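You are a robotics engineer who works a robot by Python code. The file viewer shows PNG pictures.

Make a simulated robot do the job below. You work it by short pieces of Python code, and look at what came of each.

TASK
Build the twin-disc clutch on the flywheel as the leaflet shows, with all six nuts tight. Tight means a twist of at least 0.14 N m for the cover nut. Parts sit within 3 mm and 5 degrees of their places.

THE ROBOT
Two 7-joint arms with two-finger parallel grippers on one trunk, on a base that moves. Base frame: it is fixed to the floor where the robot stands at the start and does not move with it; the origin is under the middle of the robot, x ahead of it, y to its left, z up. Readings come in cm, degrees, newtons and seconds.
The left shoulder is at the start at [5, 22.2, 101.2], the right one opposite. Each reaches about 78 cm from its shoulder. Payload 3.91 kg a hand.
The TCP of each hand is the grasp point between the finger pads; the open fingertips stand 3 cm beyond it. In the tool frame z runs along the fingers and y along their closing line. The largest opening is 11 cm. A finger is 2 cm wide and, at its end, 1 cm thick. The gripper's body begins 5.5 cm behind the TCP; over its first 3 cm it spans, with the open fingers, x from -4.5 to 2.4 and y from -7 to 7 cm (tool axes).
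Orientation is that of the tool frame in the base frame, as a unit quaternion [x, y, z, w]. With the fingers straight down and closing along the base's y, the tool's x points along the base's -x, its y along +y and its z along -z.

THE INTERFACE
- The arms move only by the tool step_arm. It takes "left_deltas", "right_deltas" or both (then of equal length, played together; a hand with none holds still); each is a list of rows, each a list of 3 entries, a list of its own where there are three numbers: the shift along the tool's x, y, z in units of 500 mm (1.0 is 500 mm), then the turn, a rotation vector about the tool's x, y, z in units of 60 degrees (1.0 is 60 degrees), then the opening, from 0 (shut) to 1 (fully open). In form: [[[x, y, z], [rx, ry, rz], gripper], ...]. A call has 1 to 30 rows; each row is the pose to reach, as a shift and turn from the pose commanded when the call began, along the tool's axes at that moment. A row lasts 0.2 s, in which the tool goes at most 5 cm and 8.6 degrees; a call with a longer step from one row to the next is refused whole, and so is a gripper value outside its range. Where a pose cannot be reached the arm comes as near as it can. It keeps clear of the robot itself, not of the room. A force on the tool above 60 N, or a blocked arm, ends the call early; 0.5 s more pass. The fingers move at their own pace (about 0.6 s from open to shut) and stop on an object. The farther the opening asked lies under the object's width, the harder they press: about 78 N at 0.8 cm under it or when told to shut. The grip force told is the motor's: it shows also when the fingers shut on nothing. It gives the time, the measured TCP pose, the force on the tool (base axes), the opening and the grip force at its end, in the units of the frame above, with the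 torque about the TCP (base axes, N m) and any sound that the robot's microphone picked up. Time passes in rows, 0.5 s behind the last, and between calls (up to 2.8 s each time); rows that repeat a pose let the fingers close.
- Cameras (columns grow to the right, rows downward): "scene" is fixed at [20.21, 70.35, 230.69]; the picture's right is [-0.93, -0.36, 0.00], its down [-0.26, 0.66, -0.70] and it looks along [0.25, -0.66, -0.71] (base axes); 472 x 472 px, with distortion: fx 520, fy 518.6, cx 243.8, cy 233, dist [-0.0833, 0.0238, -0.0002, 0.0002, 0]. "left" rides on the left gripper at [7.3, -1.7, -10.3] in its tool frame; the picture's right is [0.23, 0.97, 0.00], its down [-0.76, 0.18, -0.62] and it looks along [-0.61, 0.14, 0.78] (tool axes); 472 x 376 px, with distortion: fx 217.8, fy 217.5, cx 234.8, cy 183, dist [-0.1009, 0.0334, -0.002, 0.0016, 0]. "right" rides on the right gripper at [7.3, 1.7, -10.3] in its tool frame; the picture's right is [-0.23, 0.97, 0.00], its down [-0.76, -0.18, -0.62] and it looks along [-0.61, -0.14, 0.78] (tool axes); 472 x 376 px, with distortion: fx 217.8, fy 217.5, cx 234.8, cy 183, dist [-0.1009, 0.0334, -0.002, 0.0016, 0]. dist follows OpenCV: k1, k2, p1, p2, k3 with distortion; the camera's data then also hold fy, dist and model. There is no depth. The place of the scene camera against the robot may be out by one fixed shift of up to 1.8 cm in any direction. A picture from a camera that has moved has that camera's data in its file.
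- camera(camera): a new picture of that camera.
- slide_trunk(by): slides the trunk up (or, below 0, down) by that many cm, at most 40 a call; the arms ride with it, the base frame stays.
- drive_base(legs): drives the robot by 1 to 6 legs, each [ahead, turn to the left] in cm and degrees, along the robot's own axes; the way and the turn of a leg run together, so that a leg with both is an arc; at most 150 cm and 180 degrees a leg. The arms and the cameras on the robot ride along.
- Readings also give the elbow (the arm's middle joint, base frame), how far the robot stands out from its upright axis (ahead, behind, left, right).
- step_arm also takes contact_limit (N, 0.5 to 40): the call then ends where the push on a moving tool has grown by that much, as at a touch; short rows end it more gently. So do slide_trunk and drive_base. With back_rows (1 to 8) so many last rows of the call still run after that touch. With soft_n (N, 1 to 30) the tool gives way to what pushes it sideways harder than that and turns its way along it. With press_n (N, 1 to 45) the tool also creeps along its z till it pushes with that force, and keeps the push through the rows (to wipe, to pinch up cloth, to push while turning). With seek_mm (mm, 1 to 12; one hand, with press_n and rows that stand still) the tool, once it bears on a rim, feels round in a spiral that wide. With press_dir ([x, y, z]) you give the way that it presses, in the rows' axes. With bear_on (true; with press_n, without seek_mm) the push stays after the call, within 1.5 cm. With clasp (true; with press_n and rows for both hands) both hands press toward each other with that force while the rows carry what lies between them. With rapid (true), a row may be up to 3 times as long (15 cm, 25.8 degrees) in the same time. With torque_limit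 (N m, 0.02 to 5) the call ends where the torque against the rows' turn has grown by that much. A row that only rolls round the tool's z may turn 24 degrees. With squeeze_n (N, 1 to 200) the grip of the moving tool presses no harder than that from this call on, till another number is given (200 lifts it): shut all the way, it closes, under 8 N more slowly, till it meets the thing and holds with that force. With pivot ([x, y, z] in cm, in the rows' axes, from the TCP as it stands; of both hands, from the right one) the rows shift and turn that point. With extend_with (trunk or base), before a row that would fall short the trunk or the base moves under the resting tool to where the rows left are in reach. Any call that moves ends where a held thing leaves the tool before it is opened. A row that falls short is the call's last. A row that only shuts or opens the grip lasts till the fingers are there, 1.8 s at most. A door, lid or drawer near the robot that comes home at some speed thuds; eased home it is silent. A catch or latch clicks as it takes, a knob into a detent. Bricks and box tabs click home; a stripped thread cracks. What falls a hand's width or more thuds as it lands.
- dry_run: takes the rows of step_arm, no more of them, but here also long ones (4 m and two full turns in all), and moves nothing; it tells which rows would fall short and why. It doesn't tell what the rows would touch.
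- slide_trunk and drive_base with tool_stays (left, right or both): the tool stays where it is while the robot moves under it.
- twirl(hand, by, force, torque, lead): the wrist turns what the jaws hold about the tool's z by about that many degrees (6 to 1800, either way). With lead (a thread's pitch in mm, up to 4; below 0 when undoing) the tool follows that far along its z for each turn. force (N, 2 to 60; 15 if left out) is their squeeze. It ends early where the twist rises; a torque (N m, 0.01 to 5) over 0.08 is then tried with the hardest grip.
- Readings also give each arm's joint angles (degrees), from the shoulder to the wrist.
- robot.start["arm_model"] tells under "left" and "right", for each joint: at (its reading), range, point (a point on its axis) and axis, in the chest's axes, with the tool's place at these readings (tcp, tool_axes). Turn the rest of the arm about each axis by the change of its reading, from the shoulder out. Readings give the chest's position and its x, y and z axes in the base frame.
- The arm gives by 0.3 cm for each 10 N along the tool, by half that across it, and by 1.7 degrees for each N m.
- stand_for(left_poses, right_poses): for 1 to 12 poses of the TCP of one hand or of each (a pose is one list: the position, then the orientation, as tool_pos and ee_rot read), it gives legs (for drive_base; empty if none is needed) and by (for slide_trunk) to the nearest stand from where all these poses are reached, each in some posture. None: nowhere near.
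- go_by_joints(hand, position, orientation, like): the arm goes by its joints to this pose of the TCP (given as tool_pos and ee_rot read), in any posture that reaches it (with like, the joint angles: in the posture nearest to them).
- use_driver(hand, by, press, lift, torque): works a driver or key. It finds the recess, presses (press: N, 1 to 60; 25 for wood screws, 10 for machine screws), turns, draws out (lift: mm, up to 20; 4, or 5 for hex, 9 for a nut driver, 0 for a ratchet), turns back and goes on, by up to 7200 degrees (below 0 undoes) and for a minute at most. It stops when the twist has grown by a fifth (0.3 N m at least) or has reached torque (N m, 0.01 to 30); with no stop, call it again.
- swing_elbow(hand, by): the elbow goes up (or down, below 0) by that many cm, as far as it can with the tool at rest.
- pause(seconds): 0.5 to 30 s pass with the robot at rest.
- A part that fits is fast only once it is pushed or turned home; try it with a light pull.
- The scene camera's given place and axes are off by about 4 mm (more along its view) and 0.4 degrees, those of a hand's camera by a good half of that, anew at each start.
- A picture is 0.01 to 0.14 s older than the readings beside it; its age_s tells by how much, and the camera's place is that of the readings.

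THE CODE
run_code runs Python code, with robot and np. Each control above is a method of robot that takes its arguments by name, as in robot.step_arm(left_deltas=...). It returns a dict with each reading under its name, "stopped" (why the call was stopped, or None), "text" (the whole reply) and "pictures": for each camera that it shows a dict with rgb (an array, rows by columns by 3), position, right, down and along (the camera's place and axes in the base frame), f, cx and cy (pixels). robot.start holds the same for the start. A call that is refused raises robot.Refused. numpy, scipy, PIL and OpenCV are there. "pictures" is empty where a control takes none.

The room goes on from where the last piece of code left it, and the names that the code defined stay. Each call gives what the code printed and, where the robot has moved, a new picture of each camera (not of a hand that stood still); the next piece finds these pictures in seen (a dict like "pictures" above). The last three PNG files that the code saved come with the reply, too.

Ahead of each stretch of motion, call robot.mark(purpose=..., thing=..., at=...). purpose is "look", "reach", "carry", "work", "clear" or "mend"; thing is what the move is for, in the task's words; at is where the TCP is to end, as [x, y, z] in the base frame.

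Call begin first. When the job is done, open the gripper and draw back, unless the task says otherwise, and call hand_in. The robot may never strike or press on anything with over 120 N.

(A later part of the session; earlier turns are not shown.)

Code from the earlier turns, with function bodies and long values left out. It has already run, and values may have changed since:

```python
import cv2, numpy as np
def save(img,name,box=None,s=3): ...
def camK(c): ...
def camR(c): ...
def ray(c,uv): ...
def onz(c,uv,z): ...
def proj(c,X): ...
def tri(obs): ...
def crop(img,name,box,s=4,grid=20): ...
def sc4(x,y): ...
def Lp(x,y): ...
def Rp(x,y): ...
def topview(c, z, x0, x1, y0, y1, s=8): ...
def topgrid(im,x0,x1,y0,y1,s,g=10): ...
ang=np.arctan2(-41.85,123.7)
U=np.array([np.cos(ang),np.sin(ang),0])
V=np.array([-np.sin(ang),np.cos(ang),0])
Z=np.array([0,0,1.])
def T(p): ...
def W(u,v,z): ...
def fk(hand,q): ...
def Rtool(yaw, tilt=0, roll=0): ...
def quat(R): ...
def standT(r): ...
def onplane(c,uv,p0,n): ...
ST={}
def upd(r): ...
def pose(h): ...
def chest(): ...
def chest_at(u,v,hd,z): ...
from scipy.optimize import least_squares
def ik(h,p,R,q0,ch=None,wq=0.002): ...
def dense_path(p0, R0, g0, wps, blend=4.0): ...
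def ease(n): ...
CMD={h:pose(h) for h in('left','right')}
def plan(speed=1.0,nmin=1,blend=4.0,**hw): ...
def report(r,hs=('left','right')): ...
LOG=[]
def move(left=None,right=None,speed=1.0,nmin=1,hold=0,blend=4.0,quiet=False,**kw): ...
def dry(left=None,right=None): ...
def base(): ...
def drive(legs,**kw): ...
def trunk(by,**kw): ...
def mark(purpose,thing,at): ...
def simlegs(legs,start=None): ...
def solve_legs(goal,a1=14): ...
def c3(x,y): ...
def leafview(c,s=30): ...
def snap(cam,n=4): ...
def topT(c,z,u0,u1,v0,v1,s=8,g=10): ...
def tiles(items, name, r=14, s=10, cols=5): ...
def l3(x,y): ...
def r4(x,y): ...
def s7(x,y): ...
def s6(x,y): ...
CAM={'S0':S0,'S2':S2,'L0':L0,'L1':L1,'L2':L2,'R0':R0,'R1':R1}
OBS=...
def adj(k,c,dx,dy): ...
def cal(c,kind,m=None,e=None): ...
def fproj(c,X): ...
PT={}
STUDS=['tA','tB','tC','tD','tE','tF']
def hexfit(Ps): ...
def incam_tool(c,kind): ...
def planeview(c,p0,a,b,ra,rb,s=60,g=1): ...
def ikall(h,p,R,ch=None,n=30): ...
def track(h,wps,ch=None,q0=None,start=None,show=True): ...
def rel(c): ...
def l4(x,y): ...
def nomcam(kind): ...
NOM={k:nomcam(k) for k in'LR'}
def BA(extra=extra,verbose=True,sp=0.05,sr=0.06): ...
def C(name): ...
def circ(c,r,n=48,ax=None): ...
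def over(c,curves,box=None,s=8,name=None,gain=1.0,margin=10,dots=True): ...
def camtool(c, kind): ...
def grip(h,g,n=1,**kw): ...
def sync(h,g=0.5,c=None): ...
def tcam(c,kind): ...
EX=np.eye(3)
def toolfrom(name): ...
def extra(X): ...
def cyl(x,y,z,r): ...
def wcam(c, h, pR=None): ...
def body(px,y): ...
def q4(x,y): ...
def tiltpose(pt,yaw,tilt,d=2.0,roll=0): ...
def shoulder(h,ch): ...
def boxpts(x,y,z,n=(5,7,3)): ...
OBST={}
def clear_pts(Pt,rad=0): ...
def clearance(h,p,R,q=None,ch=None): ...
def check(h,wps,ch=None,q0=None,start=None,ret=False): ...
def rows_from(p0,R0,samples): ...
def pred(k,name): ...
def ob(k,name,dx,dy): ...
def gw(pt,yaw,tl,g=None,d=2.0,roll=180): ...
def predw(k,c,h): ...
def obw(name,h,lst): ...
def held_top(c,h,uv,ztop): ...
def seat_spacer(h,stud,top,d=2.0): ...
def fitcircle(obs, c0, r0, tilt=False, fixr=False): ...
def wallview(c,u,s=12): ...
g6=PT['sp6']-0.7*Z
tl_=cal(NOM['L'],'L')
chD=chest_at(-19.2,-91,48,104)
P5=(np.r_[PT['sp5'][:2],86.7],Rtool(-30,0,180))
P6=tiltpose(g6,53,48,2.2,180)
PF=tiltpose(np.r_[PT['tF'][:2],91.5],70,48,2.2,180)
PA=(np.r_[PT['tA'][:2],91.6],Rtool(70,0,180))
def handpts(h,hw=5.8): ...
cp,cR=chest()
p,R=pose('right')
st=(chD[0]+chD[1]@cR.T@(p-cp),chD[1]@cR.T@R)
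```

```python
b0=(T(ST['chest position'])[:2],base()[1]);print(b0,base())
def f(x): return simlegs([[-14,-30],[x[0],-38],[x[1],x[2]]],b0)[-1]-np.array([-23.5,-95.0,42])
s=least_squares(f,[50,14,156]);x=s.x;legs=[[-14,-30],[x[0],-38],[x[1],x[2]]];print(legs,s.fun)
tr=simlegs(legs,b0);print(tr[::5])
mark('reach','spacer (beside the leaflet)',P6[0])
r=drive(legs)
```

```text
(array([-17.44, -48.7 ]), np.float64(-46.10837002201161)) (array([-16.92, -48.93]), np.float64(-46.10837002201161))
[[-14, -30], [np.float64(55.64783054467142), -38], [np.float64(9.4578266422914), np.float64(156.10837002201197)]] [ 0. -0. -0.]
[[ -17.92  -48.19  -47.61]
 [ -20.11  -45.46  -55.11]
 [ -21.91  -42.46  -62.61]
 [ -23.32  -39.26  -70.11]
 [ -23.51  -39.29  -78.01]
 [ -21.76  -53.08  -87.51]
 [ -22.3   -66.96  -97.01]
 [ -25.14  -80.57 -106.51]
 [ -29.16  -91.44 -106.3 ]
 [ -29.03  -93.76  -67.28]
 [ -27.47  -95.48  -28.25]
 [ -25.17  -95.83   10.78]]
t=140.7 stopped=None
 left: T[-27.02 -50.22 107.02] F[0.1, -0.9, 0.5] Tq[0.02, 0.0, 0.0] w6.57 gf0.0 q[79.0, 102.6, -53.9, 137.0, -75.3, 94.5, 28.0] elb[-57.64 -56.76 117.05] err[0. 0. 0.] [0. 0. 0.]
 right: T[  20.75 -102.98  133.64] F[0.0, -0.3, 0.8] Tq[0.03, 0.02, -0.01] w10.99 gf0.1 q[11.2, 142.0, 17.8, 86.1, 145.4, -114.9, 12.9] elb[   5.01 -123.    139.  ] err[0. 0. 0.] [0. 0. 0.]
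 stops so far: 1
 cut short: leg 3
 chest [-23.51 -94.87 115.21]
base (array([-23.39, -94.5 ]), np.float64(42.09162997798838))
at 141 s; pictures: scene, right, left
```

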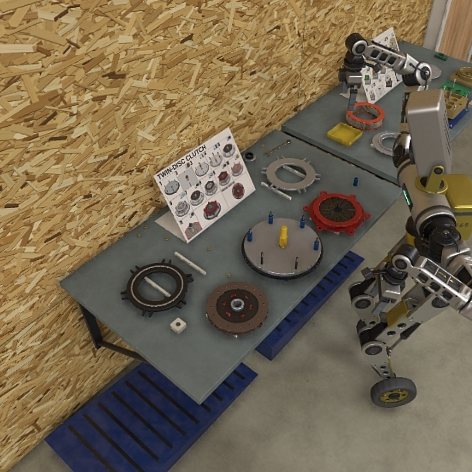

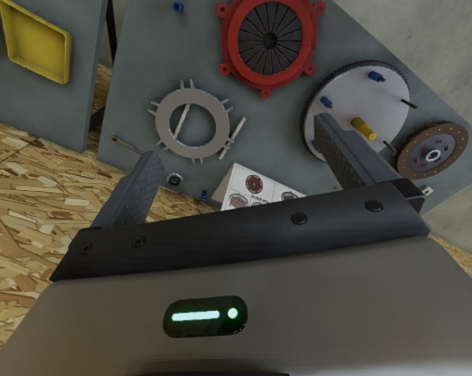

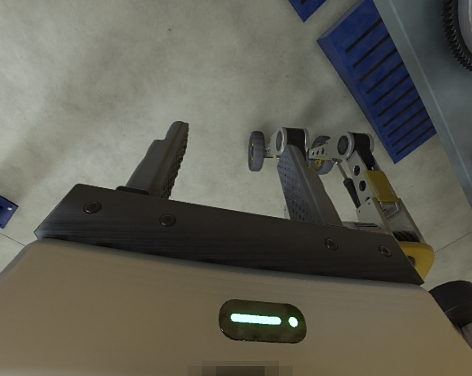

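```python
print(LOG[-1][-300:])
R3=CAM['R3']=snap('right',6);S6=CAM['S6']=snap('scene',6)
crop(np.clip(R3['rgb']*1.4,0,255).astype(np.uint8),'a.png',(95,65,255,215),8,10)
tiles([(k,R3,pred(k,'R3')) for k in('sp5','sp6','e1','e2','e3','e4','tD','tE','tF','lfR')],'b.png',r=10,s=12,cols=5)
crop(S6['rgb'],'c.png',(230,170,472,420),5)
```

```text
83, -111.62, 139.0]
trunk travel left (down, up): [-39.5, 8.8]
robot x, y, heading: [7.06, -75.52, 23.4]
stands out: [34.9, 29.3, 58.3, 46.9]
chest position: [6.83, -75.83, 115.21]
chest axes: [[0.9176, 0.3976, -0.0002], [-0.3976, 0.9176, 0.0001], [0.0002, 0.0, 1.0]]
stops so far: 1
cut short: leg 3
at 141 s; pictures: a.png, b.png, c.png
```

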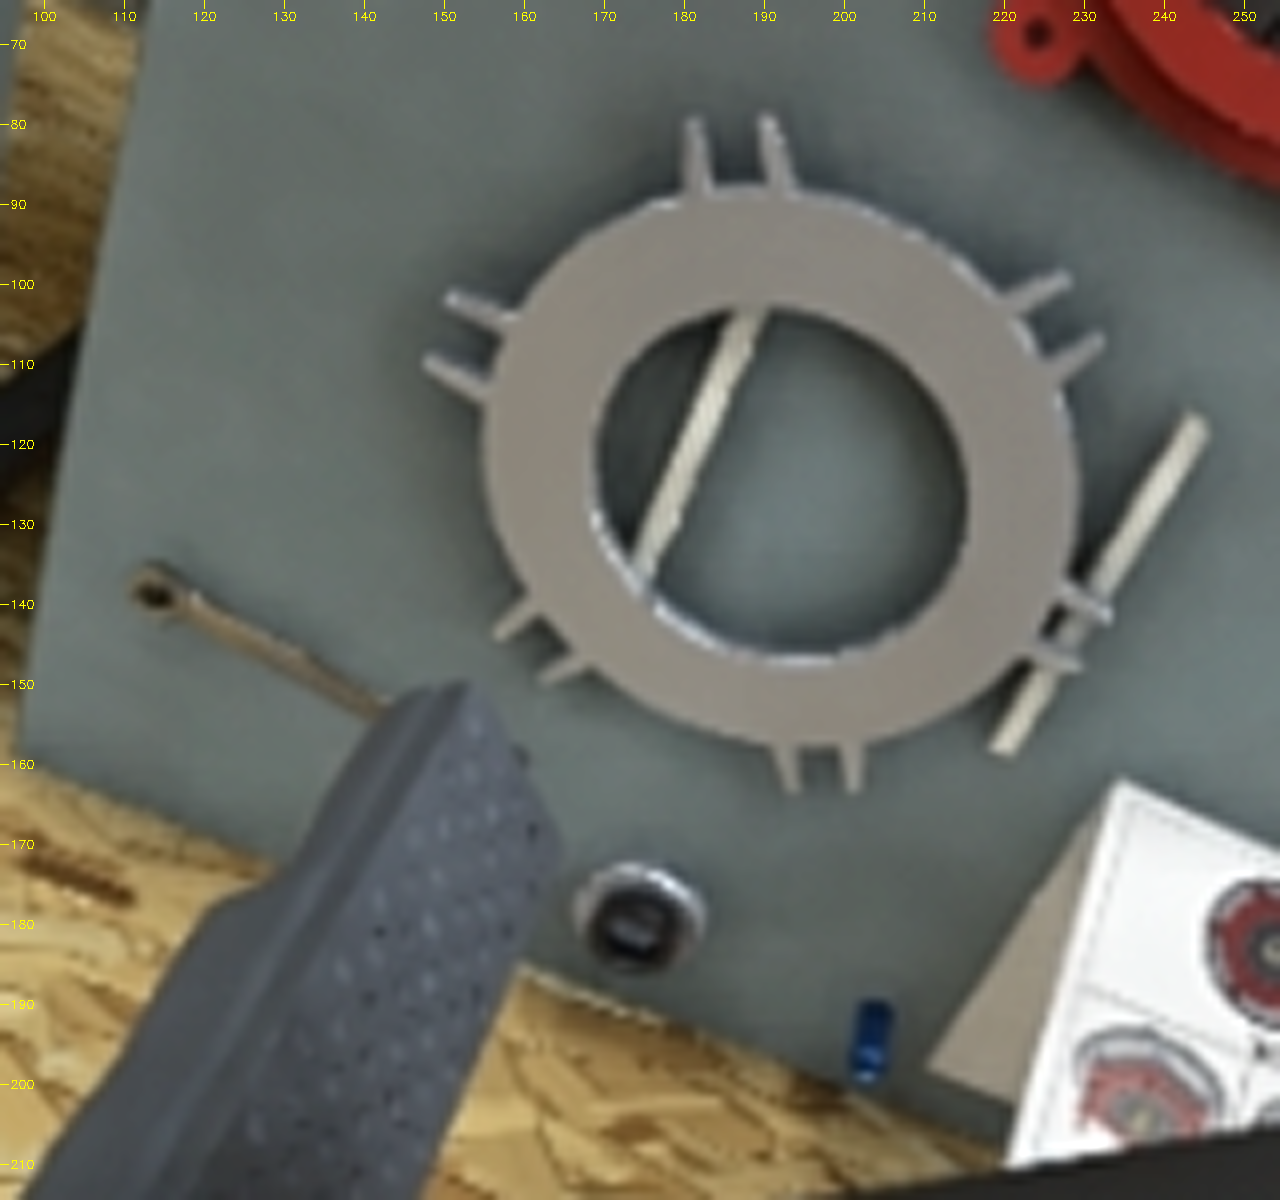

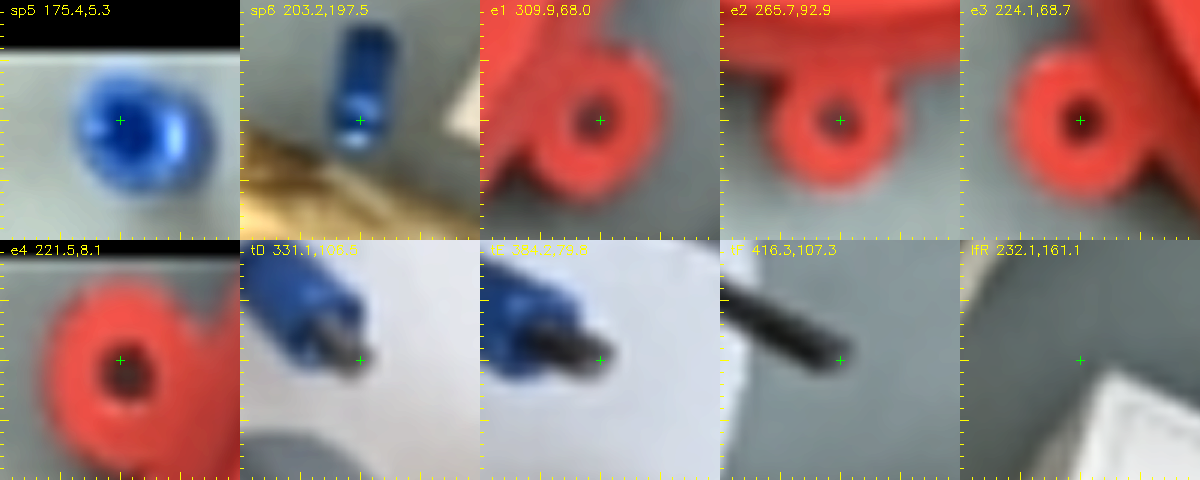

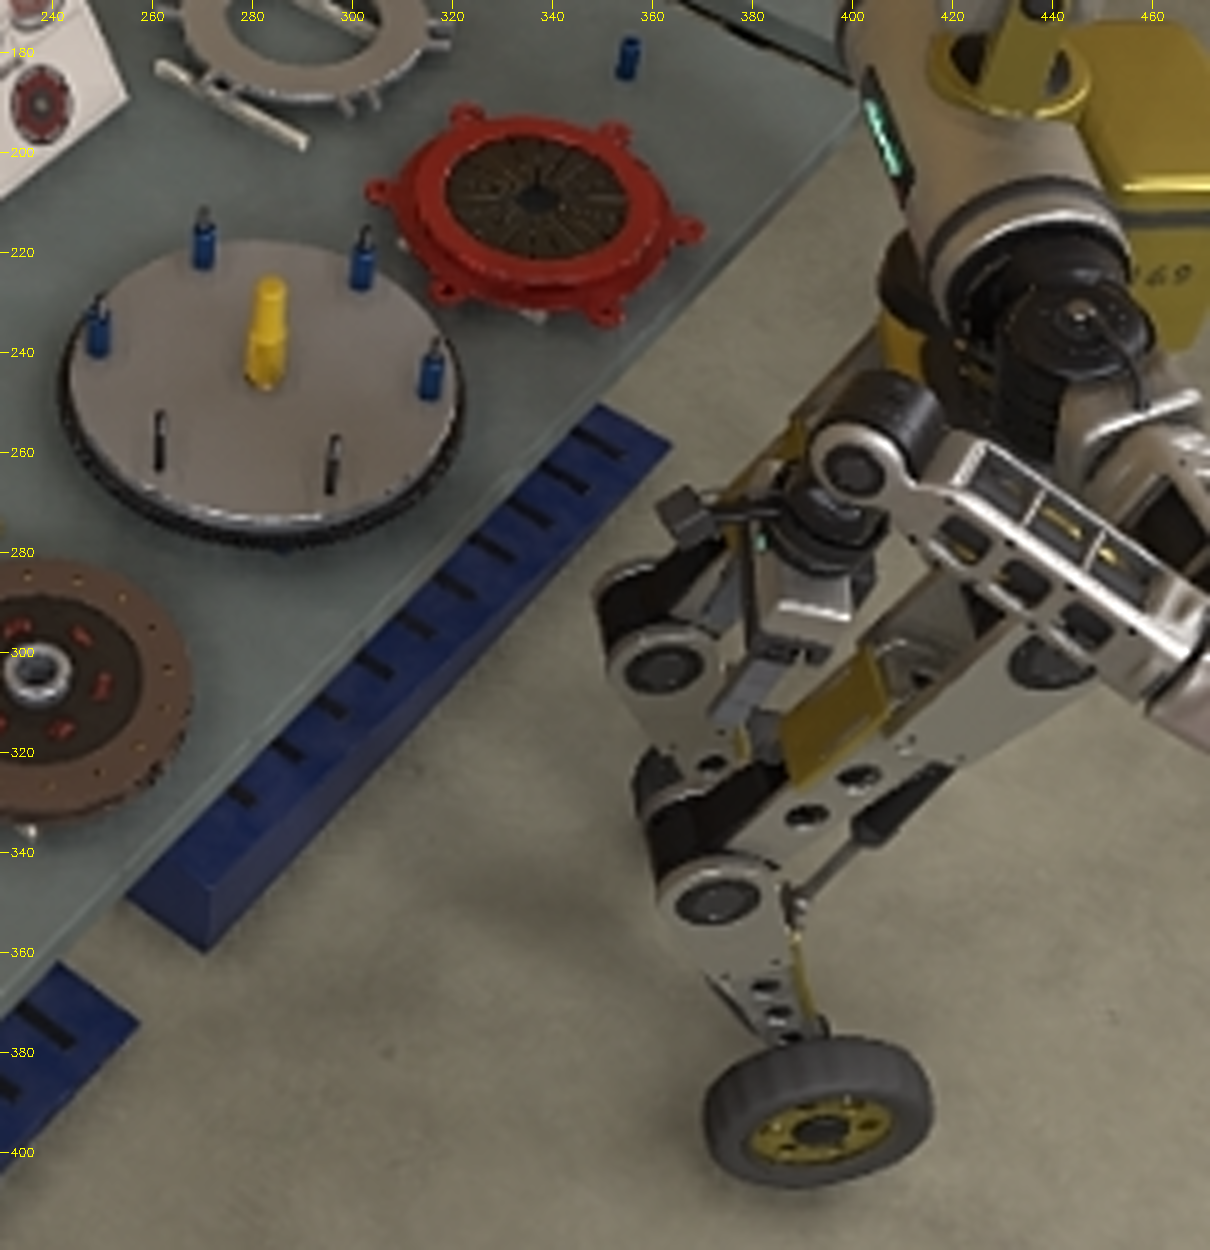

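```python
for a in[('sp5','R3',0.2,0.6),('e1','R3',-0.3,0),('e2','R3',-0.3,-0.1),('e3','R3',0,0),('e4','R3',0.6,1.1),('tD','R3',-0.4,0.1),('tE','R3',-0.5,-0.3),('tF','R3',-0.5,-0.3)]: ob(*a)
OBS['sp6']={'R2':(442.9,190.9),'R3':(203.0,197.5)}
OBS['lfR']={'S0':OBS['lfR']['S0'],'L1':OBS['lfR']['L1'],'R3':(234.5,161.7)}
OBS['bear']={'R3':(173.6,181.0),'S5':(249.0,154.2)}
def extra(X):
    Ps=np.array([X[k] for k in STUDS]);c,a,m=hexfit(Ps)
    return np.r_[((Ps-m)/0.01).ravel(),(X['bore'][:2]-c[:2])/0.01,[(X[k][2]-X['n1'][2])/0.02 for k in('n2','n3','n4','n5')],[(X[k][2]-X['sp1'][2])/0.03 for k in('sp2','sp3','sp4','sp5','sp6')]]
BA(extra,verbose=['sp5','sp6','lfR','bear'],sp=0.08)
print('leaflet corners',T(onz(C('R3'),[(234.5,161.7),(210.3,197.6)],82.0)))
r=drive([[6.1,6]])
```

```text
mount {'S': array([-0.6 , -0.43,  0.07, -0.26,  0.01, -0.14]), 'L': array([-0.05,  0.21, -0.01,  0.14,  0.06,  0.  ]), 'R': array([ 0.14,  0.18, -0.2 , -0.36, -0.07,  0.13])} [0.96 2.98 0.08] 
sd [0.39 0.46 0.24 0.13 0.11 0.07 0.02 0.05 0.07 0.07 0.05 0.05 0.03 0.06 0.08 0.09 0.06 0.06 0.02 0.07 0.02]
cost 47.2 233 finger rms [0.37, 0.46]
sp5 [  18.43 -118.5    85.76] [0.09 0.1  0.1 ] {'S0': (-0.1, -0.4), 'R1': (-0.0, -0.1), 'R2': (0.2, -0.2), 'R3': (-0.0, -0.1)}
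lfR [ 49.36 -87.11  82.69] [0.15 0.14 0.22] {'S0': (0.4, 0.0), 'L1': (0.3, 0.2), 'R3': (-0.1, -0.1)}
sp6 [ 66.76 -90.65  85.76] [0.2  0.14 0.1 ] {'R2': (-0.0, 0.0), 'R3': (0.0, 0.0)}
bear [  65.77 -102.58   84.54] [0.25 0.2  0.33] {'R3': (-0.1, 0.3), 'S5': (0.3, 0.4)}
leaflet corners [[ 49.78 -86.84  82.  ]
 [ 68.83 -87.13  82.  ]]
t=141.9 stopped=None
 left: T[-27.39 -46.58 106.98] F[-0.4, 0.7, -0.4] Tq[0.01, 0.01, -0.01] w6.57 gf0.1 q[79.0, 102.7, -53.9, 137.0, -75.2, 94.5, 27.9] elb[-57.47 -55.94 117.59] err[0. 0. 0.] [0. 0. 0.]
 right: T[ 25.54 -94.03 133.55] F[0.5, -0.5, -0.3] Tq[-0.02, 0.0, 0.01] w10.99 gf0.1 q[11.3, 142.0, 17.8, 86.2, 145.4, -114.9, 12.9] elb[  12.17 -116.03  139.09] err[0. 0. 0.] [0. 0. 0.]
 stops so far: 1
 chest [-19.09 -90.6  115.21]
base (array([-19.28, -90.84]), np.float64(47.99162997798838))
at 142 s; pictures: scene, right, left
```

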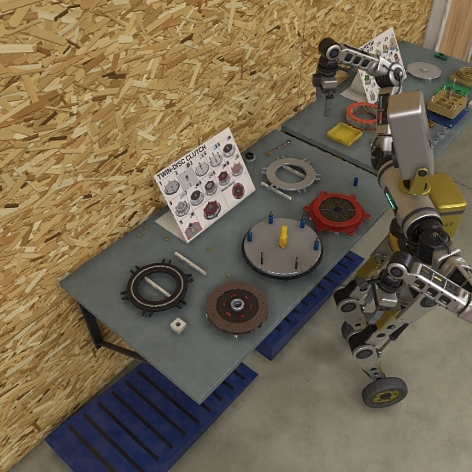

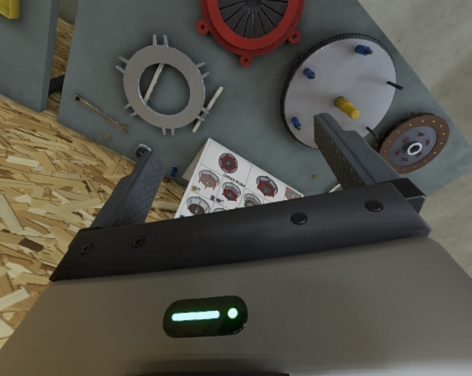

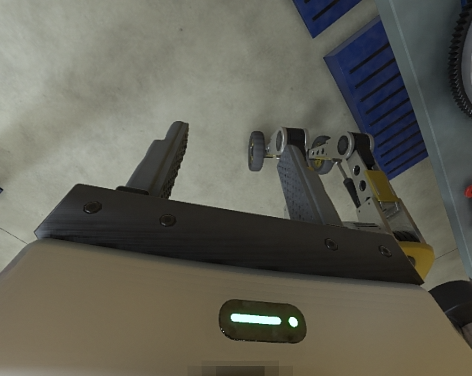

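```python
R4=CAM['R4']=snap('right',6)
cp,cR=chest();ch2=(cp-10*Z,cR)
def jpath(h,q0,q1,ch):
    Pp=[];mc={}
    for t in np.linspace(0,1,25):
        q=np.array(q0)*(1-t)+np.array(q1)*t;a,b,_,_=fk(h,q);p=ch[0]+ch[1]@a;R=ch[1]@b;Pp.append(p)
        for k,v in clearance(h,p,R,q,ch).items(): mc[k]=min(mc.get(k,99),v)
    Pp=np.array(Pp);d=Pp[-1]-Pp[0];t=np.clip((Pp-Pp[0])@d/(d@d),0,1);dev=np.linalg.norm(Pp-Pp[0]-t[:,None]*d,axis=1)
    print(' dev %.1f zmin %.1f'%(dev.max(),Pp[:,2].min()),{k:round(float(v),1) for k,v in sorted(mc.items(),key=lambda x:x[1])[:3]});return T(Pp)
g6=PT['sp6']-0.7*Z
for tgt,yaw,tl in[((48,-106,108),45,45),((52,-104,104),50,48),((45,-108,112),40,40)]:
    p=W(*tgt);R=Rtool(yaw,tl,180)
    for q0 in([100,75,-100,60,-50,50,-40],[80,90,-60,70,-90,70,-10]):
        q,e,el=ik('right',p,R,q0,ch2);print(tgt,q.round(),round(e,2),el.round())
        Pp=jpath('right',ST['right_joint angles'],q,ch2)
print(Pp[::3].round())
```

```text
(48, -106, 108) [104. 107. -67.  93. -84.  82. -10.] 0.0 [  18. -126.  104.]
 dev 32.7 zmin 108.0 {'cover': 12.5, 'sp5': 13.2, 'table': 16.5}
(48, -106, 108) [ 88. 110. -57.  93. -78.  77. -11.] 0.0 [  17. -127.  107.]
 dev 31.7 zmin 108.0 {'cover': 12.7, 'sp5': 15.2, 'table': 17.3}
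(52, -104, 104) [103. 104. -77.  86. -78.  71. -21.] 0.0 [  19. -125.  104.]
 dev 33.8 zmin 104.0 {'cover': 12.5, 'sp5': 13.0, 'table': 16.5}
(52, -104, 104) [ 87. 106. -66.  86. -73.  66. -22.] 0.0 [  18. -126.  106.]
 dev 32.7 zmin 104.0 {'cover': 12.7, 'sp5': 14.7, 'table': 17.3}
(45, -108, 112) [110. 103. -59.  93. -90. 100.  -3.] 0.0 [  19. -125.  105.]
 dev 32.5 zmin 112.0 {'cover': 12.5, 'sp5': 13.0, 'table': 16.6}
(45, -108, 112) [ 86. 108. -44.  93. -83.  92.  -3.] 0.0 [  17. -127.  107.]
 dev 31.6 zmin 112.0 {'cover': 12.7, 'sp5': 15.4, 'table': 17.3}
[[  26.  -94.  124.]
 [  38.  -98.  127.]
 [  46. -104.  136.]
 [  47. -108.  144.]
 [  44. -108.  147.]
 [  41. -104.  144.]
 [  41. -101.  134.]
 [  43. -102.  121.]
 [  45. -108.  112.]]
at 142 s; pictures: none, as the robot has not moved
```

```python
trunk(-10)
p=W(45,-109,112);R=Rtool(42,42,180)
q,e,el=ik('right',p,R,[85,105,-50,90,-83,85,-5]);print(q,e)
try:
    r=upd(robot.go_by_joints(hand='right',position=[float(x) for x in p],orientation=quat(R),like=[float(x) for x in q]))
    CMD['right']=(p,R);report(r,['right']);sync('right',0.7)
    R5=CAM['R5']=snap('right')
except robot.Refused as e: print('refused',e)
```

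```text
t=143.7 stopped=None
 left: T[-27.46 -46.68  97.04] F[-0.2, 0.4, -0.9] Tq[0.0, 0.0, -0.05] w6.57 gf0.1 q[79.1, 102.6, -53.8, 137.0, -75.1, 94.7, 28.0] elb[-57.18 -55.93 107.28] err[0. 0. 0.] [0. 0. 0.]
 right: T[ 25.59 -94.07 123.66] F[-0.6, -0.8, -0.9] Tq[0.0, -0.04, -0.01] w10.99 gf0.1 q[11.3, 142.0, 17.9, 86.1, 145.4, -115.0, 12.9] elb[  12.16 -115.88  129.19] err[0. 0. 0.] [0. 0. 0.]
 stops so far: 1
 chest [-19.19 -90.66 105.34]
[ 87.52 109.86 -46.48  92.12 -80.27  89.55  -7.63] 8.108494338666706e-05
t=150.0 stopped=None
 right: T[  45.12 -109.06  112.02] F[-0.7, 0.0, 0.4] Tq[0.01, 0.0, -0.02] w10.99 gf0.0 q[55.5, 126.4, -39.9, 92.0, -57.0, 68.6, -15.9] elb[  10.45 -127.86  116.01] err[ 0.1  -0.1   0.02] [ 0.1   0.16 -0.15]
 stops so far: 1
 chest [-19.23 -90.63 105.28]
at 150 s; pictures: scene, right, left
```

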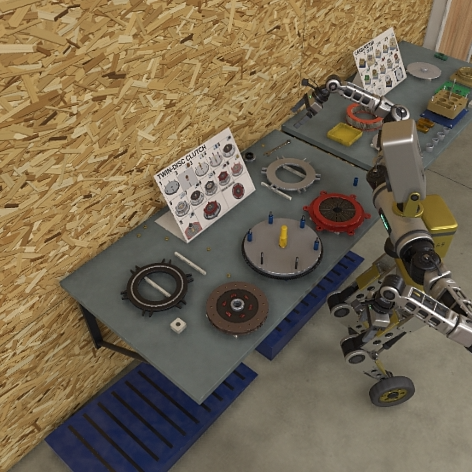

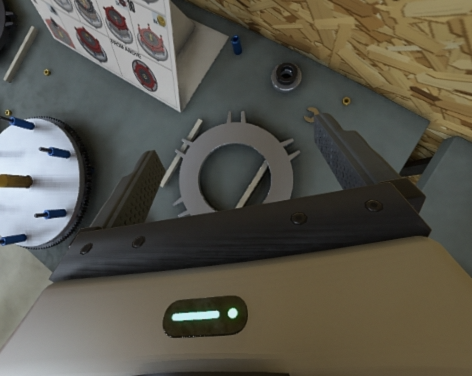

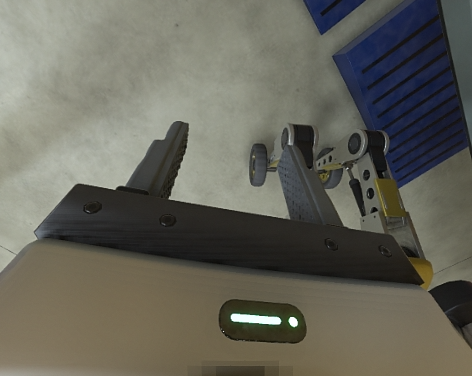

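```python
PT['n6']=W(67.82,-114.87,82.4)
tiles([(k,R5,pred(k,'R5')) for k in('sp6','bear','n6','tC','tD','lfR','n2','n1')]+[(k,R4,pred(k,'R4')) for k in('sp6','n6')],'a.png',r=12,s=10,cols=5)
P6=tiltpose(g6,53,48,2.2,180)
def gr(pt,yaw,tl,g=None,d=2.2): return gw(pt,yaw,tl,g,d)
dr=np.cos(np.radians(53))*U+np.sin(np.radians(53))*V
wp=[gr(g6-7*dr+9*Z,53,48,0.33),gr(g6-3*dr+3.5*Z,53,48,0.3)]
q=check('right',wp+[gr(g6,53,48)]);d=dry(right=wp+[gr(g6,53,48)])
```

```text
end q [ 60.  63. -41.  36. -82.  56. -48.] elb [  29. -109.   99.] err 0.00 margin 24 {'bear': 2.4, 'leaflet': 2.7, 'wall': 3.7, 'inter': 4.1}
10 rows; every row is in reach
at 150 s; pictures: scene, a.png
```

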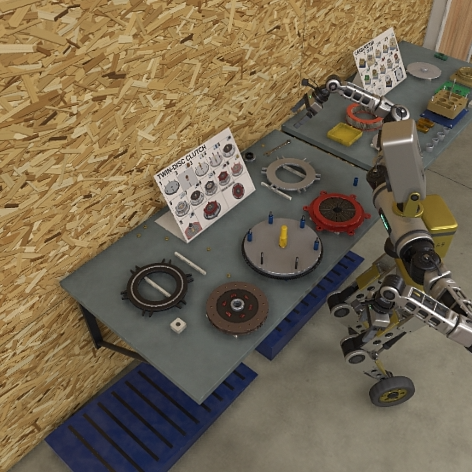

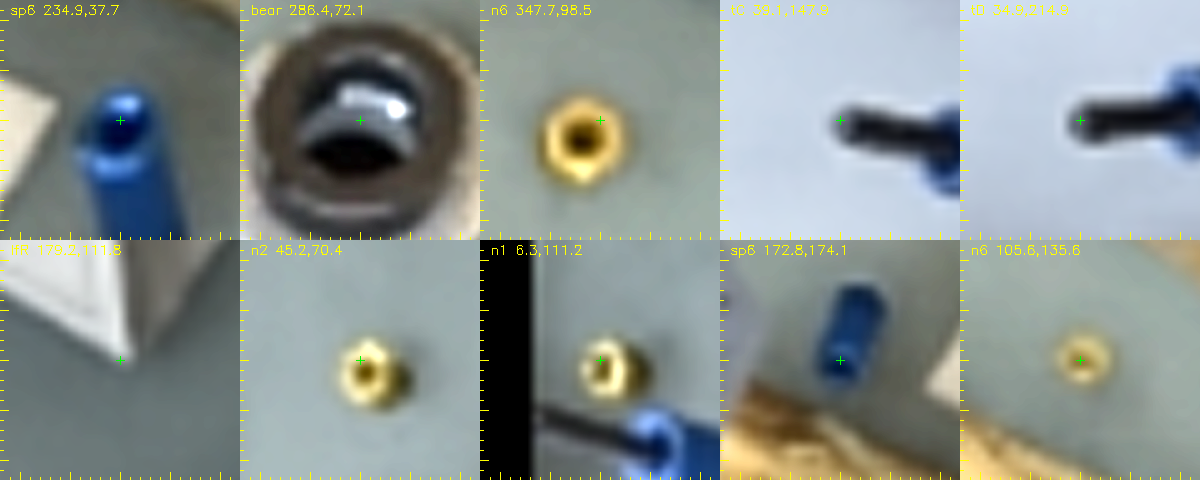

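```python
OBS['n6']={'S5':(262.3,144.8)}
for a in[('sp6','R5',0.1,0.8),('bear','R5',-0.2,-0.1),('n6','R5',-1.7,2.0),('tC','R5',0.7,0.6),('tD','R5',0.6,0.3),('n2','R5',0.5,1.2),('n1','R5',0.4,0.9),('n6','R4',0,0.2)]: ob(*a)
BA(extra,verbose=['sp6','n6','bear'],sp=0.08)
p5,_=toolfrom('R5');print(T(p5),T(CMD['right'][0]));CMD['right']=(p5,CMD['right'][1])
g6=PT['sp6']-0.7*Z
mark('reach','spacer (beside the leaflet)',gr(g6,53,48)[0])
wp=[gr(g6-7*dr+9*Z,53,48,0.33),gr(g6-3*dr+3.5*Z,53,48,0.33)]
r=move(right=wp,speed=0.8)
R6=CAM['R6']=snap('right');sync('right',0.5,R6)
s=PT['sp6'];over(wcam(R6,'right'),[circ(s,0.85),circ(s,0.48),circ(s-3.9*Z,0.85)],name='a.png',s=14,margin=15,gain=1.6)
print(predw('sp6',R6,'right'))
```

```text
mount {'S': array([-0.68, -0.35,  0.08, -0.24,  0.04, -0.13]), 'L': array([-0.04,  0.21,  0.  ,  0.15,  0.05,  0.01]), 'R': array([ 0.14,  0.19, -0.21, -0.31, -0.07,  0.16])} [0.96 2.99 0.08] 
sd [0.38 0.44 0.24 0.13 0.11 0.07 0.02 0.04 0.07 0.07 0.05 0.05 0.03 0.05 0.08 0.07 0.05 0.06 0.02 0.06 0.02]
cost 51.1 248 finger rms [0.38, 0.49]
sp6 [ 66.77 -90.67  85.74] [0.11 0.09 0.1 ] {'R2': (0.0, 0.0), 'R3': (0.0, 0.1), 'R5': (-0.0, 0.0)}
bear [  65.82 -102.54   84.61] [0.16 0.09 0.25] {'R3': (-0.1, 0.7), 'S5': (0.1, 0.3), 'R5': (0.0, 0.2)}
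n6 [  67.39 -114.76   82.58] [0.19 0.16 0.34] {'S5': (0.4, 0.0), 'R5': (0.1, -0.3), 'R4': (0.2, -0.3)}
[  45.05 -108.99  111.75] [  45.08 -109.04  112.01]
t=152.8 stopped=None
 right: T[ 63.81 -94.44  90.24] F[0.0, -0.7, -0.1] Tq[0.01, -0.02, -0.01] w3.63 gf0.0 q[53.3, 71.7, -36.2, 49.4, -81.4, 57.6, -40.9] elb[  27.64 -113.19  100.39] err[-0.18 -0.01  0.23] [-0.46  0.04  0.14]
 right joints allow a turn about the tool's z of: [210.0, -130.0]
 stops so far: 1
 chest [-19.24 -90.63 105.28]
(np.float64(233.85716079956427), np.float64(125.83980918190343))
at 153 s; pictures: scene, right, a.png
```

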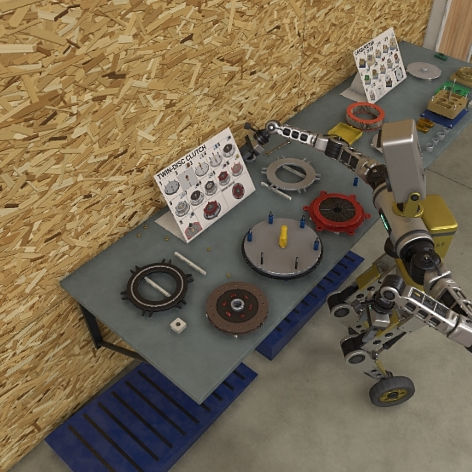

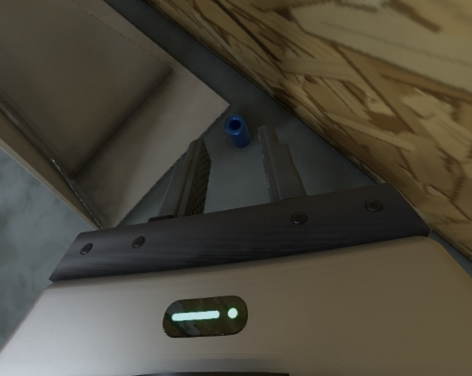

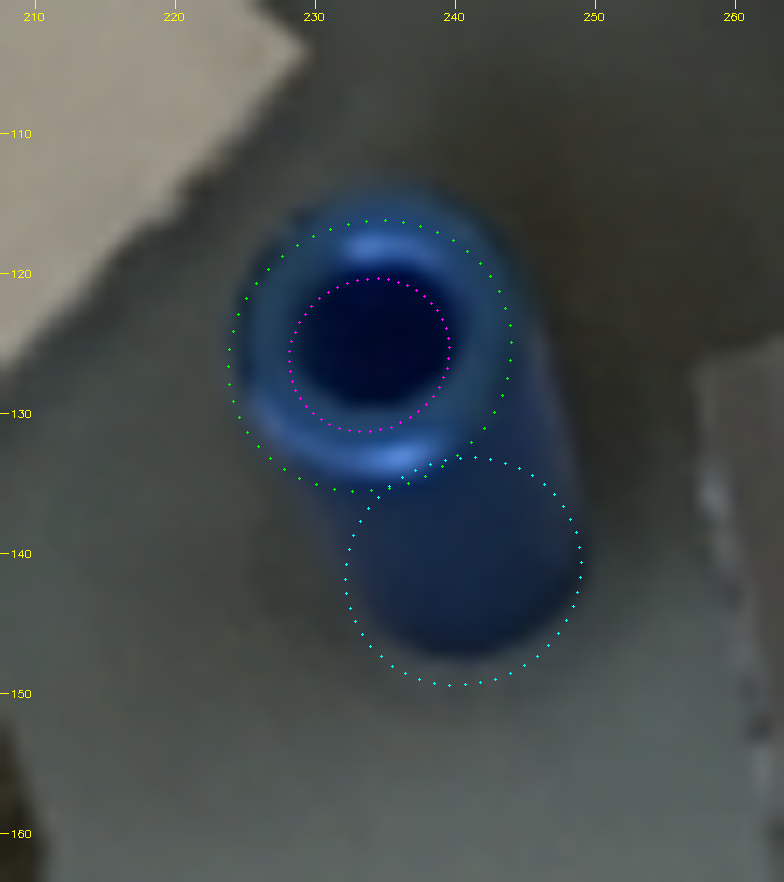

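```python
OBS['sp6']['R6']=(234.5,123.8)
s=onz(wcam(R6,'right'),(234.5,123.8),85.76);g6=s-0.7*Z;print(T(s))
r=move(right=[gr(g6,53,48)],nmin=5,contact_limit=4)
if not r['stopped']:
    r=grip('right',0,squeeze_n=30)
    R7=snap('right');sync('right',0.3,R7)
    tF=PT['tF']
    for yw in(45,70,90):
        wp=[gr(g6-3*dr+4*Z,53,48),gr(W(56,-101,98),53,48),gr(W(40,-88,103),60,48),gr(W(22,-68,104),yw,48),gr(np.r_[tF[:2],100],yw,48)]
        end=[gr(np.r_[tF[:2],90.0],yw,48)]
        check('right',wp+end);d=dry(right=wp+end)
```

```text
[ 66.93 -90.6   85.76]
t=155.2 stopped=None
 right: T[ 65.82 -91.78  86.74] F[-0.2, -0.1, 0.2] Tq[0.01, -0.05, 0.01] w3.63 gf0.0 q[59.5, 62.0, -37.1, 35.2, -84.2, 56.7, -48.8] elb[  29.11 -108.65   99.04] err[-0.08  0.16  0.21] [ 0.28 -0.27  0.17]
 right joints allow a turn about the tool's z of: [220.0, -120.0]
 stops so far: 1
 chest [-19.24 -90.64 105.28]
t=156.5 stopped=None
 right: T[ 65.81 -91.75  86.71] F[0.0, 0.4, 0.2] Tq[0.02, -0.02, 0.05] w1.68 gf25.5 q[59.5, 62.0, -37.1, 35.3, -84.2, 56.6, -48.8] elb[  29.11 -108.65   99.04] err[-0.08  0.19  0.18] [ 0.26 -0.22  0.14]
 left_mean force: [0.24, 0.0, 0.22]
 right_mean force: [0.01, -0.18, 0.0]
 right joints allow a turn about the tool's z of: [220.0, -120.0]
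 stops so far: 1
 chest [-19.24 -90.63 105.28]
 end q [ -66.  147.   71.  135. -128.   69.  110.] elb [ 28. -94. 115.] err 8.73 margin 0 {'tE': 2.2, 'leaflet': 4.1, 'wall': 4.6, 'bear': 4.7}
24 rows; every row is in reach
 end q [ -66.  147.   67.  134. -134.   57.   96.] elb [ 28. -94. 115.] err 4.15 margin 0 {'tE': 1.0, 'leaflet': 4.1, 'wall': 4.5, 'bear': 4.7}
23 rows; every row is in reach
 end q [ -66.  147.   64.  131. -135.   45.   81.] elb [ 28. -94. 115.] err 0.81 margin 0 {'tE': 1.2, 'tool': 3.5, 'leaflet': 4.1, 'wall': 4.5}
23 rows; every row is in reach
at 157 s; pictures: scene, right
```

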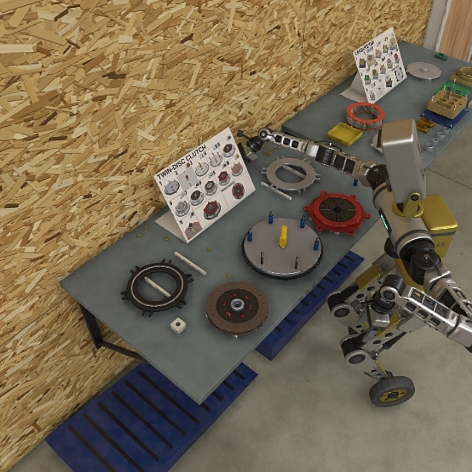

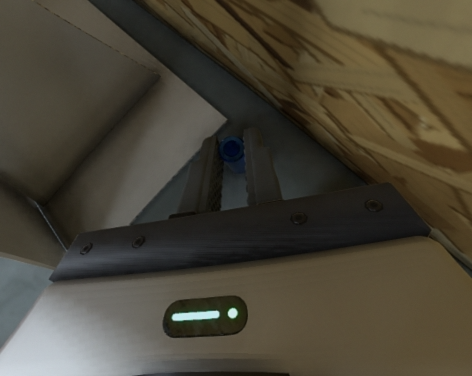

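```python
mark('carry','spacer',gr(np.r_[tF[:2],90.0],55,48)[0])
trunk(10)
for yw in(45,60,80):
    wp=[gr(W(57,-99,98),53,48),gr(W(44,-84,103),60,48),gr(W(26,-63,104),yw,48),gr(W(12,-58,102),yw,48),gr(np.r_[tF[:2],100],yw,48)]
    end=[gr(np.r_[tF[:2],90.0],yw,48)]
    check('right',wp+end);d=dry(right=wp+end)
```

```text
t=158.4 stopped=None
 left: T[-27.51 -46.67 106.94] F[0.3, 0.3, 0.2] Tq[0.01, 0.02, -0.04] w6.57 gf0.1 q[77.7, 102.8, -52.4, 136.9, -74.8, 94.6, 27.9] elb[-57.53 -56.32 117.32] err[0. 0. 0.] [0. 0. 0.]
 right: T[ 65.94 -91.93  96.74] F[0.2, 0.1, 0.4] Tq[-0.01, 0.02, 0.0] w1.68 gf25.1 q[60.7, 62.3, -39.6, 34.8, -82.5, 56.4, -49.1] elb[  29.28 -108.65  109.02] err[0. 0. 0.] [0. 0. 0.]
 stops so far: 1
 chest [-19.11 -90.59 114.99]
 end q [ -66.  147.   54.  135. -141.   56.  119.] elb [ 28. -94. 124.] err 11.79 margin 0 {'tE': 2.2, 'fly': 4.9, 'tF': 5.2, 'wall': 5.7}
23 rows; every row is in reach
 end q [ -66.  147.   51.  134. -148.   50.  112.] elb [ 28. -94. 124.] err 9.38 margin 0 {'tE': 0.3, 'fly': 4.9, 'tF': 5.2, 'wall': 5.7}
22 rows; every row is in reach
 end q [ -66.  147.   47.  132. -157.   38.  103.] elb [ 28. -94. 124.] err 6.37 margin 0 {'tE': 1.2, 'tool': 4.7, 'fly': 4.9, 'tF': 5.2}
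22 rows; every row is in reach
at 158 s; pictures: scene, right, left
```

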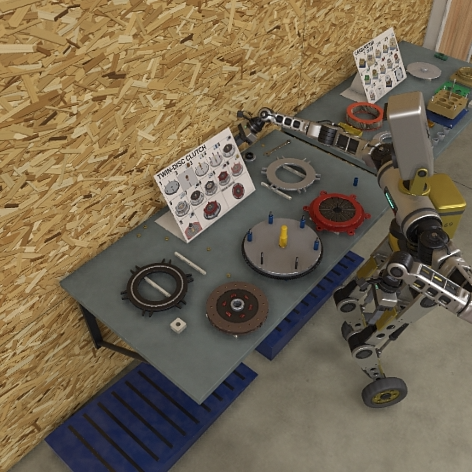

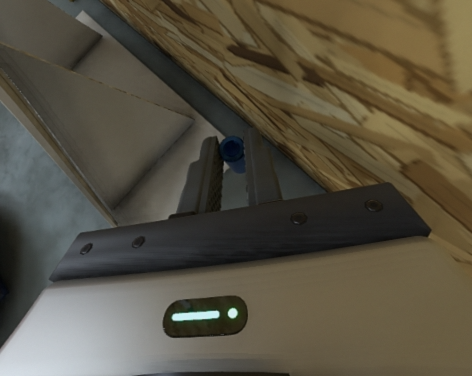

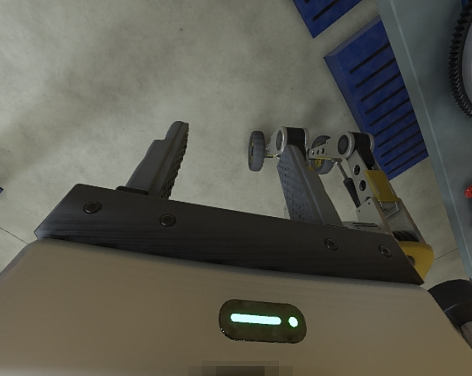

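```python
yw=43
wp=[gr(W(58,-99,98),53,48),gr(W(46,-84,103),56,48),gr(W(28,-62,104),50,48),gr(W(13,-58,102),45,48),gr(np.r_[tF[:2],100],yw,48)]
end=[gr(np.r_[tF[:2],90.0],yw,48)]
d=dry(right=wp+end)
if 'every row' in d['text']:
    r=move(right=wp,speed=0.9)
    R8=CAM['R8']=snap('right');sync('right',0.6,R8)
    p,R=CMD['right'];gp=p+2.2*R[:,2];s=gp+0.55*Z
    over(wcam(R8,'right'),[circ(s,0.85),circ(s,0.48),circ(tF,0.4,24),circ(s-3.9*Z,0.85)],s=12,box=(205,125,260,190),gain=1.3,name='a.png')
    tiles([(k,R8,predw(k,R8,'right')) for k in('tA','tB','tC','tD','n1')],'b.png',r=12,s=11,cols=5)
```

```text
23 rows; every row is in reach
t=164.6 stopped=None
 right: T[  6.46 -59.55 101.48] F[-0.3, 0.3, -0.4] Tq[0.01, 0.0, 0.0] w1.68 gf25.0 q[96.6, 7.9, -96.9, 119.5, -130.2, 103.0, 114.3] elb[ 22.04 -81.01 118.31] err[0.07 0.15 0.01] [-0.16  0.29  0.04]
 right joints allow a turn about the tool's z of: [70.0, -310.0]
 stops so far: 1
 chest [-19.12 -90.6  115.25]
at 165 s; pictures: scene, right, a.png, b.png
```

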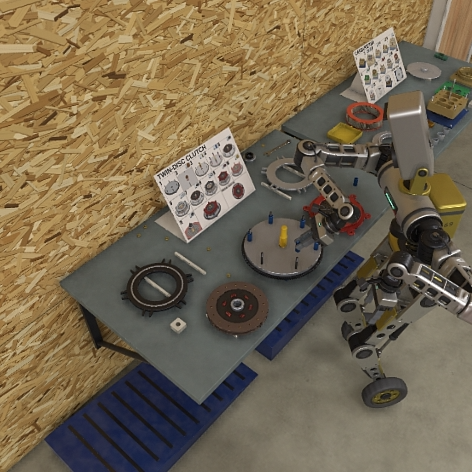

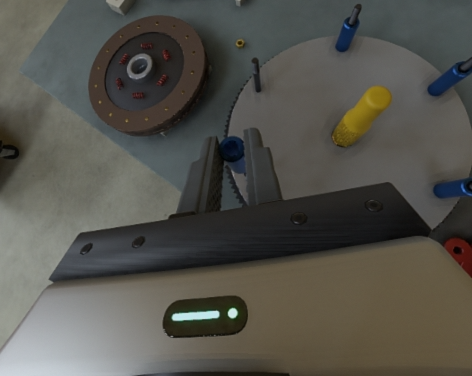

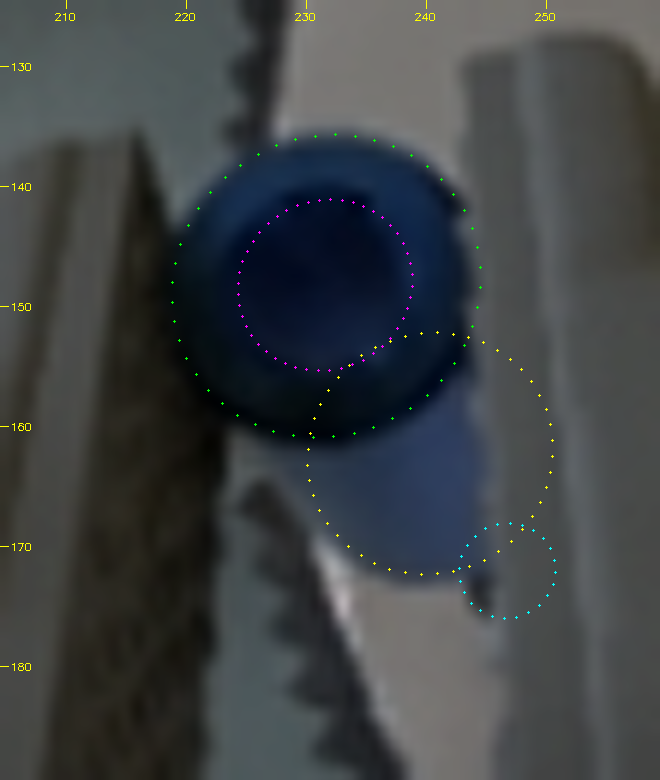

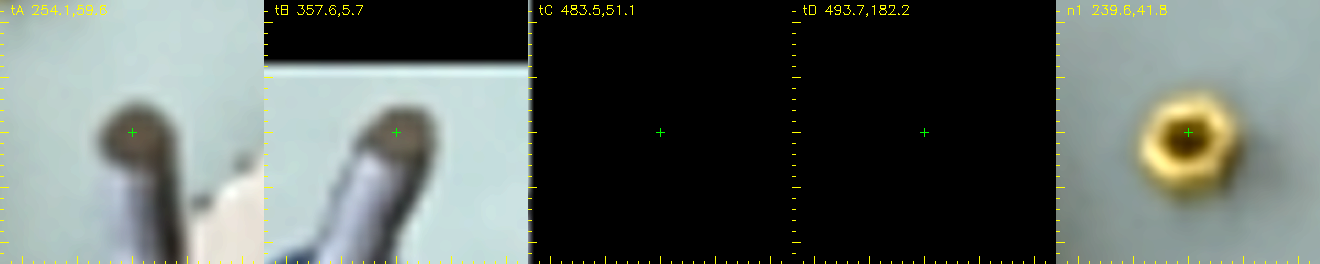

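```python
obw('R8','right',[('tA',0.4,0.3),('tB',0.6,0.3),('n1',-0.1,0.5)])
top=held_top(R8,'right',(231.2,148.4),gp[2]+0.55);print(T(top),T(gp))
a=onz(wcam(R8,'right'),OBS['tA']['R8'],92.78)-PT['tA'];print(a)
p,R=CMD['right'];pa=p+np.r_[(PT['tF']+a-top)[:2],0];pa[2]=p[2]+(96.8-gp[2])
move(right=[(pa+1.5*Z,None,None),(pa,None,None)],speed=0.5,quiet=True)
r=move(right=[(pa-7.1*Z,None,None)],nmin=14,contact_limit=5)
p,R=CMD['right'];print((p+2.2*R[:,2])[2])
```

```text
[  7.64 -58.46 100.47] [  7.66 -58.47  99.92]
[-0.05 -0.06  0.02]
t=169.1 stopped=stopped in row 14 (right hand): the force on the tool changed by as much as was asked; the commanded pose now lies on the row's line, as far along as the tool got
 right: T[  6.36 -59.68  91.77] F[0.7, 0.2, 1.6] Tq[0.07, -0.01, -0.02] w1.68 gf25.1 q[89.4, 4.8, -111.8, 115.6, -141.4, 95.9, 123.0] elb[ 21.15 -79.91 114.35] err[0. 0. 0.] [0. 0. 0.]
 right joints allow a turn about the tool's z of: [70.0, -170.0]
 stops so far: 1
 stopped in row 14 (right hand): the force on the tool changed by as much as was asked; the commanded pose now lies on the row's line, as far along as the tool got
 chest [-19.25 -90.72 115.45]
90.28849039995599
at 169 s; pictures: scene, right
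```

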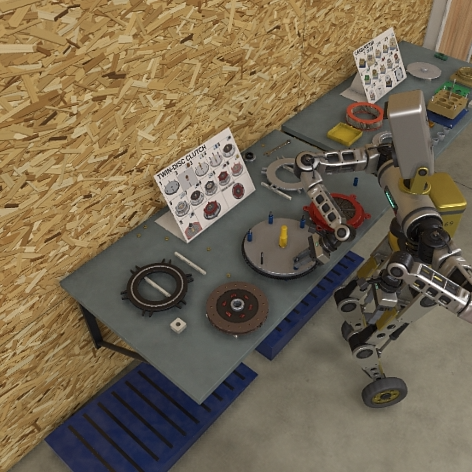

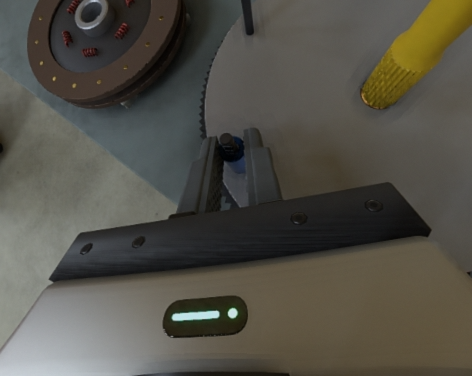

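```python
mark('clear','spacer',CMD['right'][0]+10*Z)
r=grip('right',0.33)
s5=PT['sp5'];g5=np.r_[s5[:2],86.7]
for yaw in(60,20,-20):
    wp=[gr(np.r_[tF[:2],100],43,48),(W(20,-70,105),Rtool(50,20,180),None),(W(27,-98,103),Rtool((50+yaw)/2,0,180),None),(g5+6*Z,Rtool(yaw,0,180),0.36)]
    d=dry(right=wp+[(g5,None,None)])
print(sorted([(round(m),q.round().tolist(),el.round().tolist()) for q,el,m in ikall('right',g5,Rtool(20,0,180),None,30) if q[2]<0 and q[5]>0],reverse=True)[:4])
```

```text
t=169.6 stopped=None
 right: T[  6.49 -59.7   91.84] F[0.1, -0.9, -0.9] Tq[0.02, 0.04, -0.04] w3.59 gf0.0 q[89.5, 5.0, -111.9, 115.9, -141.5, 95.9, 123.0] elb[ 20.99 -80.29 114.5 ] err[ 0.12 -0.06  0.07] [0. 0. 0.]
 left_mean force: [0.0, 0.18, -0.04]
 right_mean force: [-0.1, 0.16, -0.09]
 right joints allow a turn about the tool's z of: [70.0, -170.0]
 stops so far: 1
 chest [-19.24 -90.71 115.45]
21 rows; right hand would fall short: row 18, 19, 20 (row 18: joint 2, 4 at its end (1 is at the shoulder); short by 3.1 cm and 1.0 degrees; another posture of the arm reaches the last pose; with extend_with the robot looks for a place from which the rows are in reach)
21 rows; right hand would fall short: row 18, 19, 20 (row 18: joint 2, 4 at its end (1 is at the shoulder); short by 3.1 cm and 2.0 degrees; another posture of the arm reaches the last pose; with extend_with the robot looks for a place from which the rows are in reach)
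21 rows; right hand would fall short: row 18, 19, 20 (row 18: joint 2, 4 at its end (1 is at the shoulder); short by 3.1 cm and 4.0 degrees; another posture of the arm reaches the last pose; with extend_with the robot looks for a place from which the rows are in reach)
[(9, [13.0, 134.0, -97.0, 135.0, -99.0, 9.0, 32.0], [14.0, -120.0, 134.0]), (9, [-0.0, 134.0, -91.0, 135.0, 135.0, 2.0, 162.0], [18.0, -117.0, 135.0]), (6, [52.0, 141.0, -110.0, 135.0, -99.0, 38.0, 21.0], [4.0, -128.0, 129.0]), (3, [-1.0, 134.0, -91.0, 135.0, 128.0, 2.0, 169.0], [18.0, -117.0, 135.0])]
at 170 s; pictures: scene, right
```

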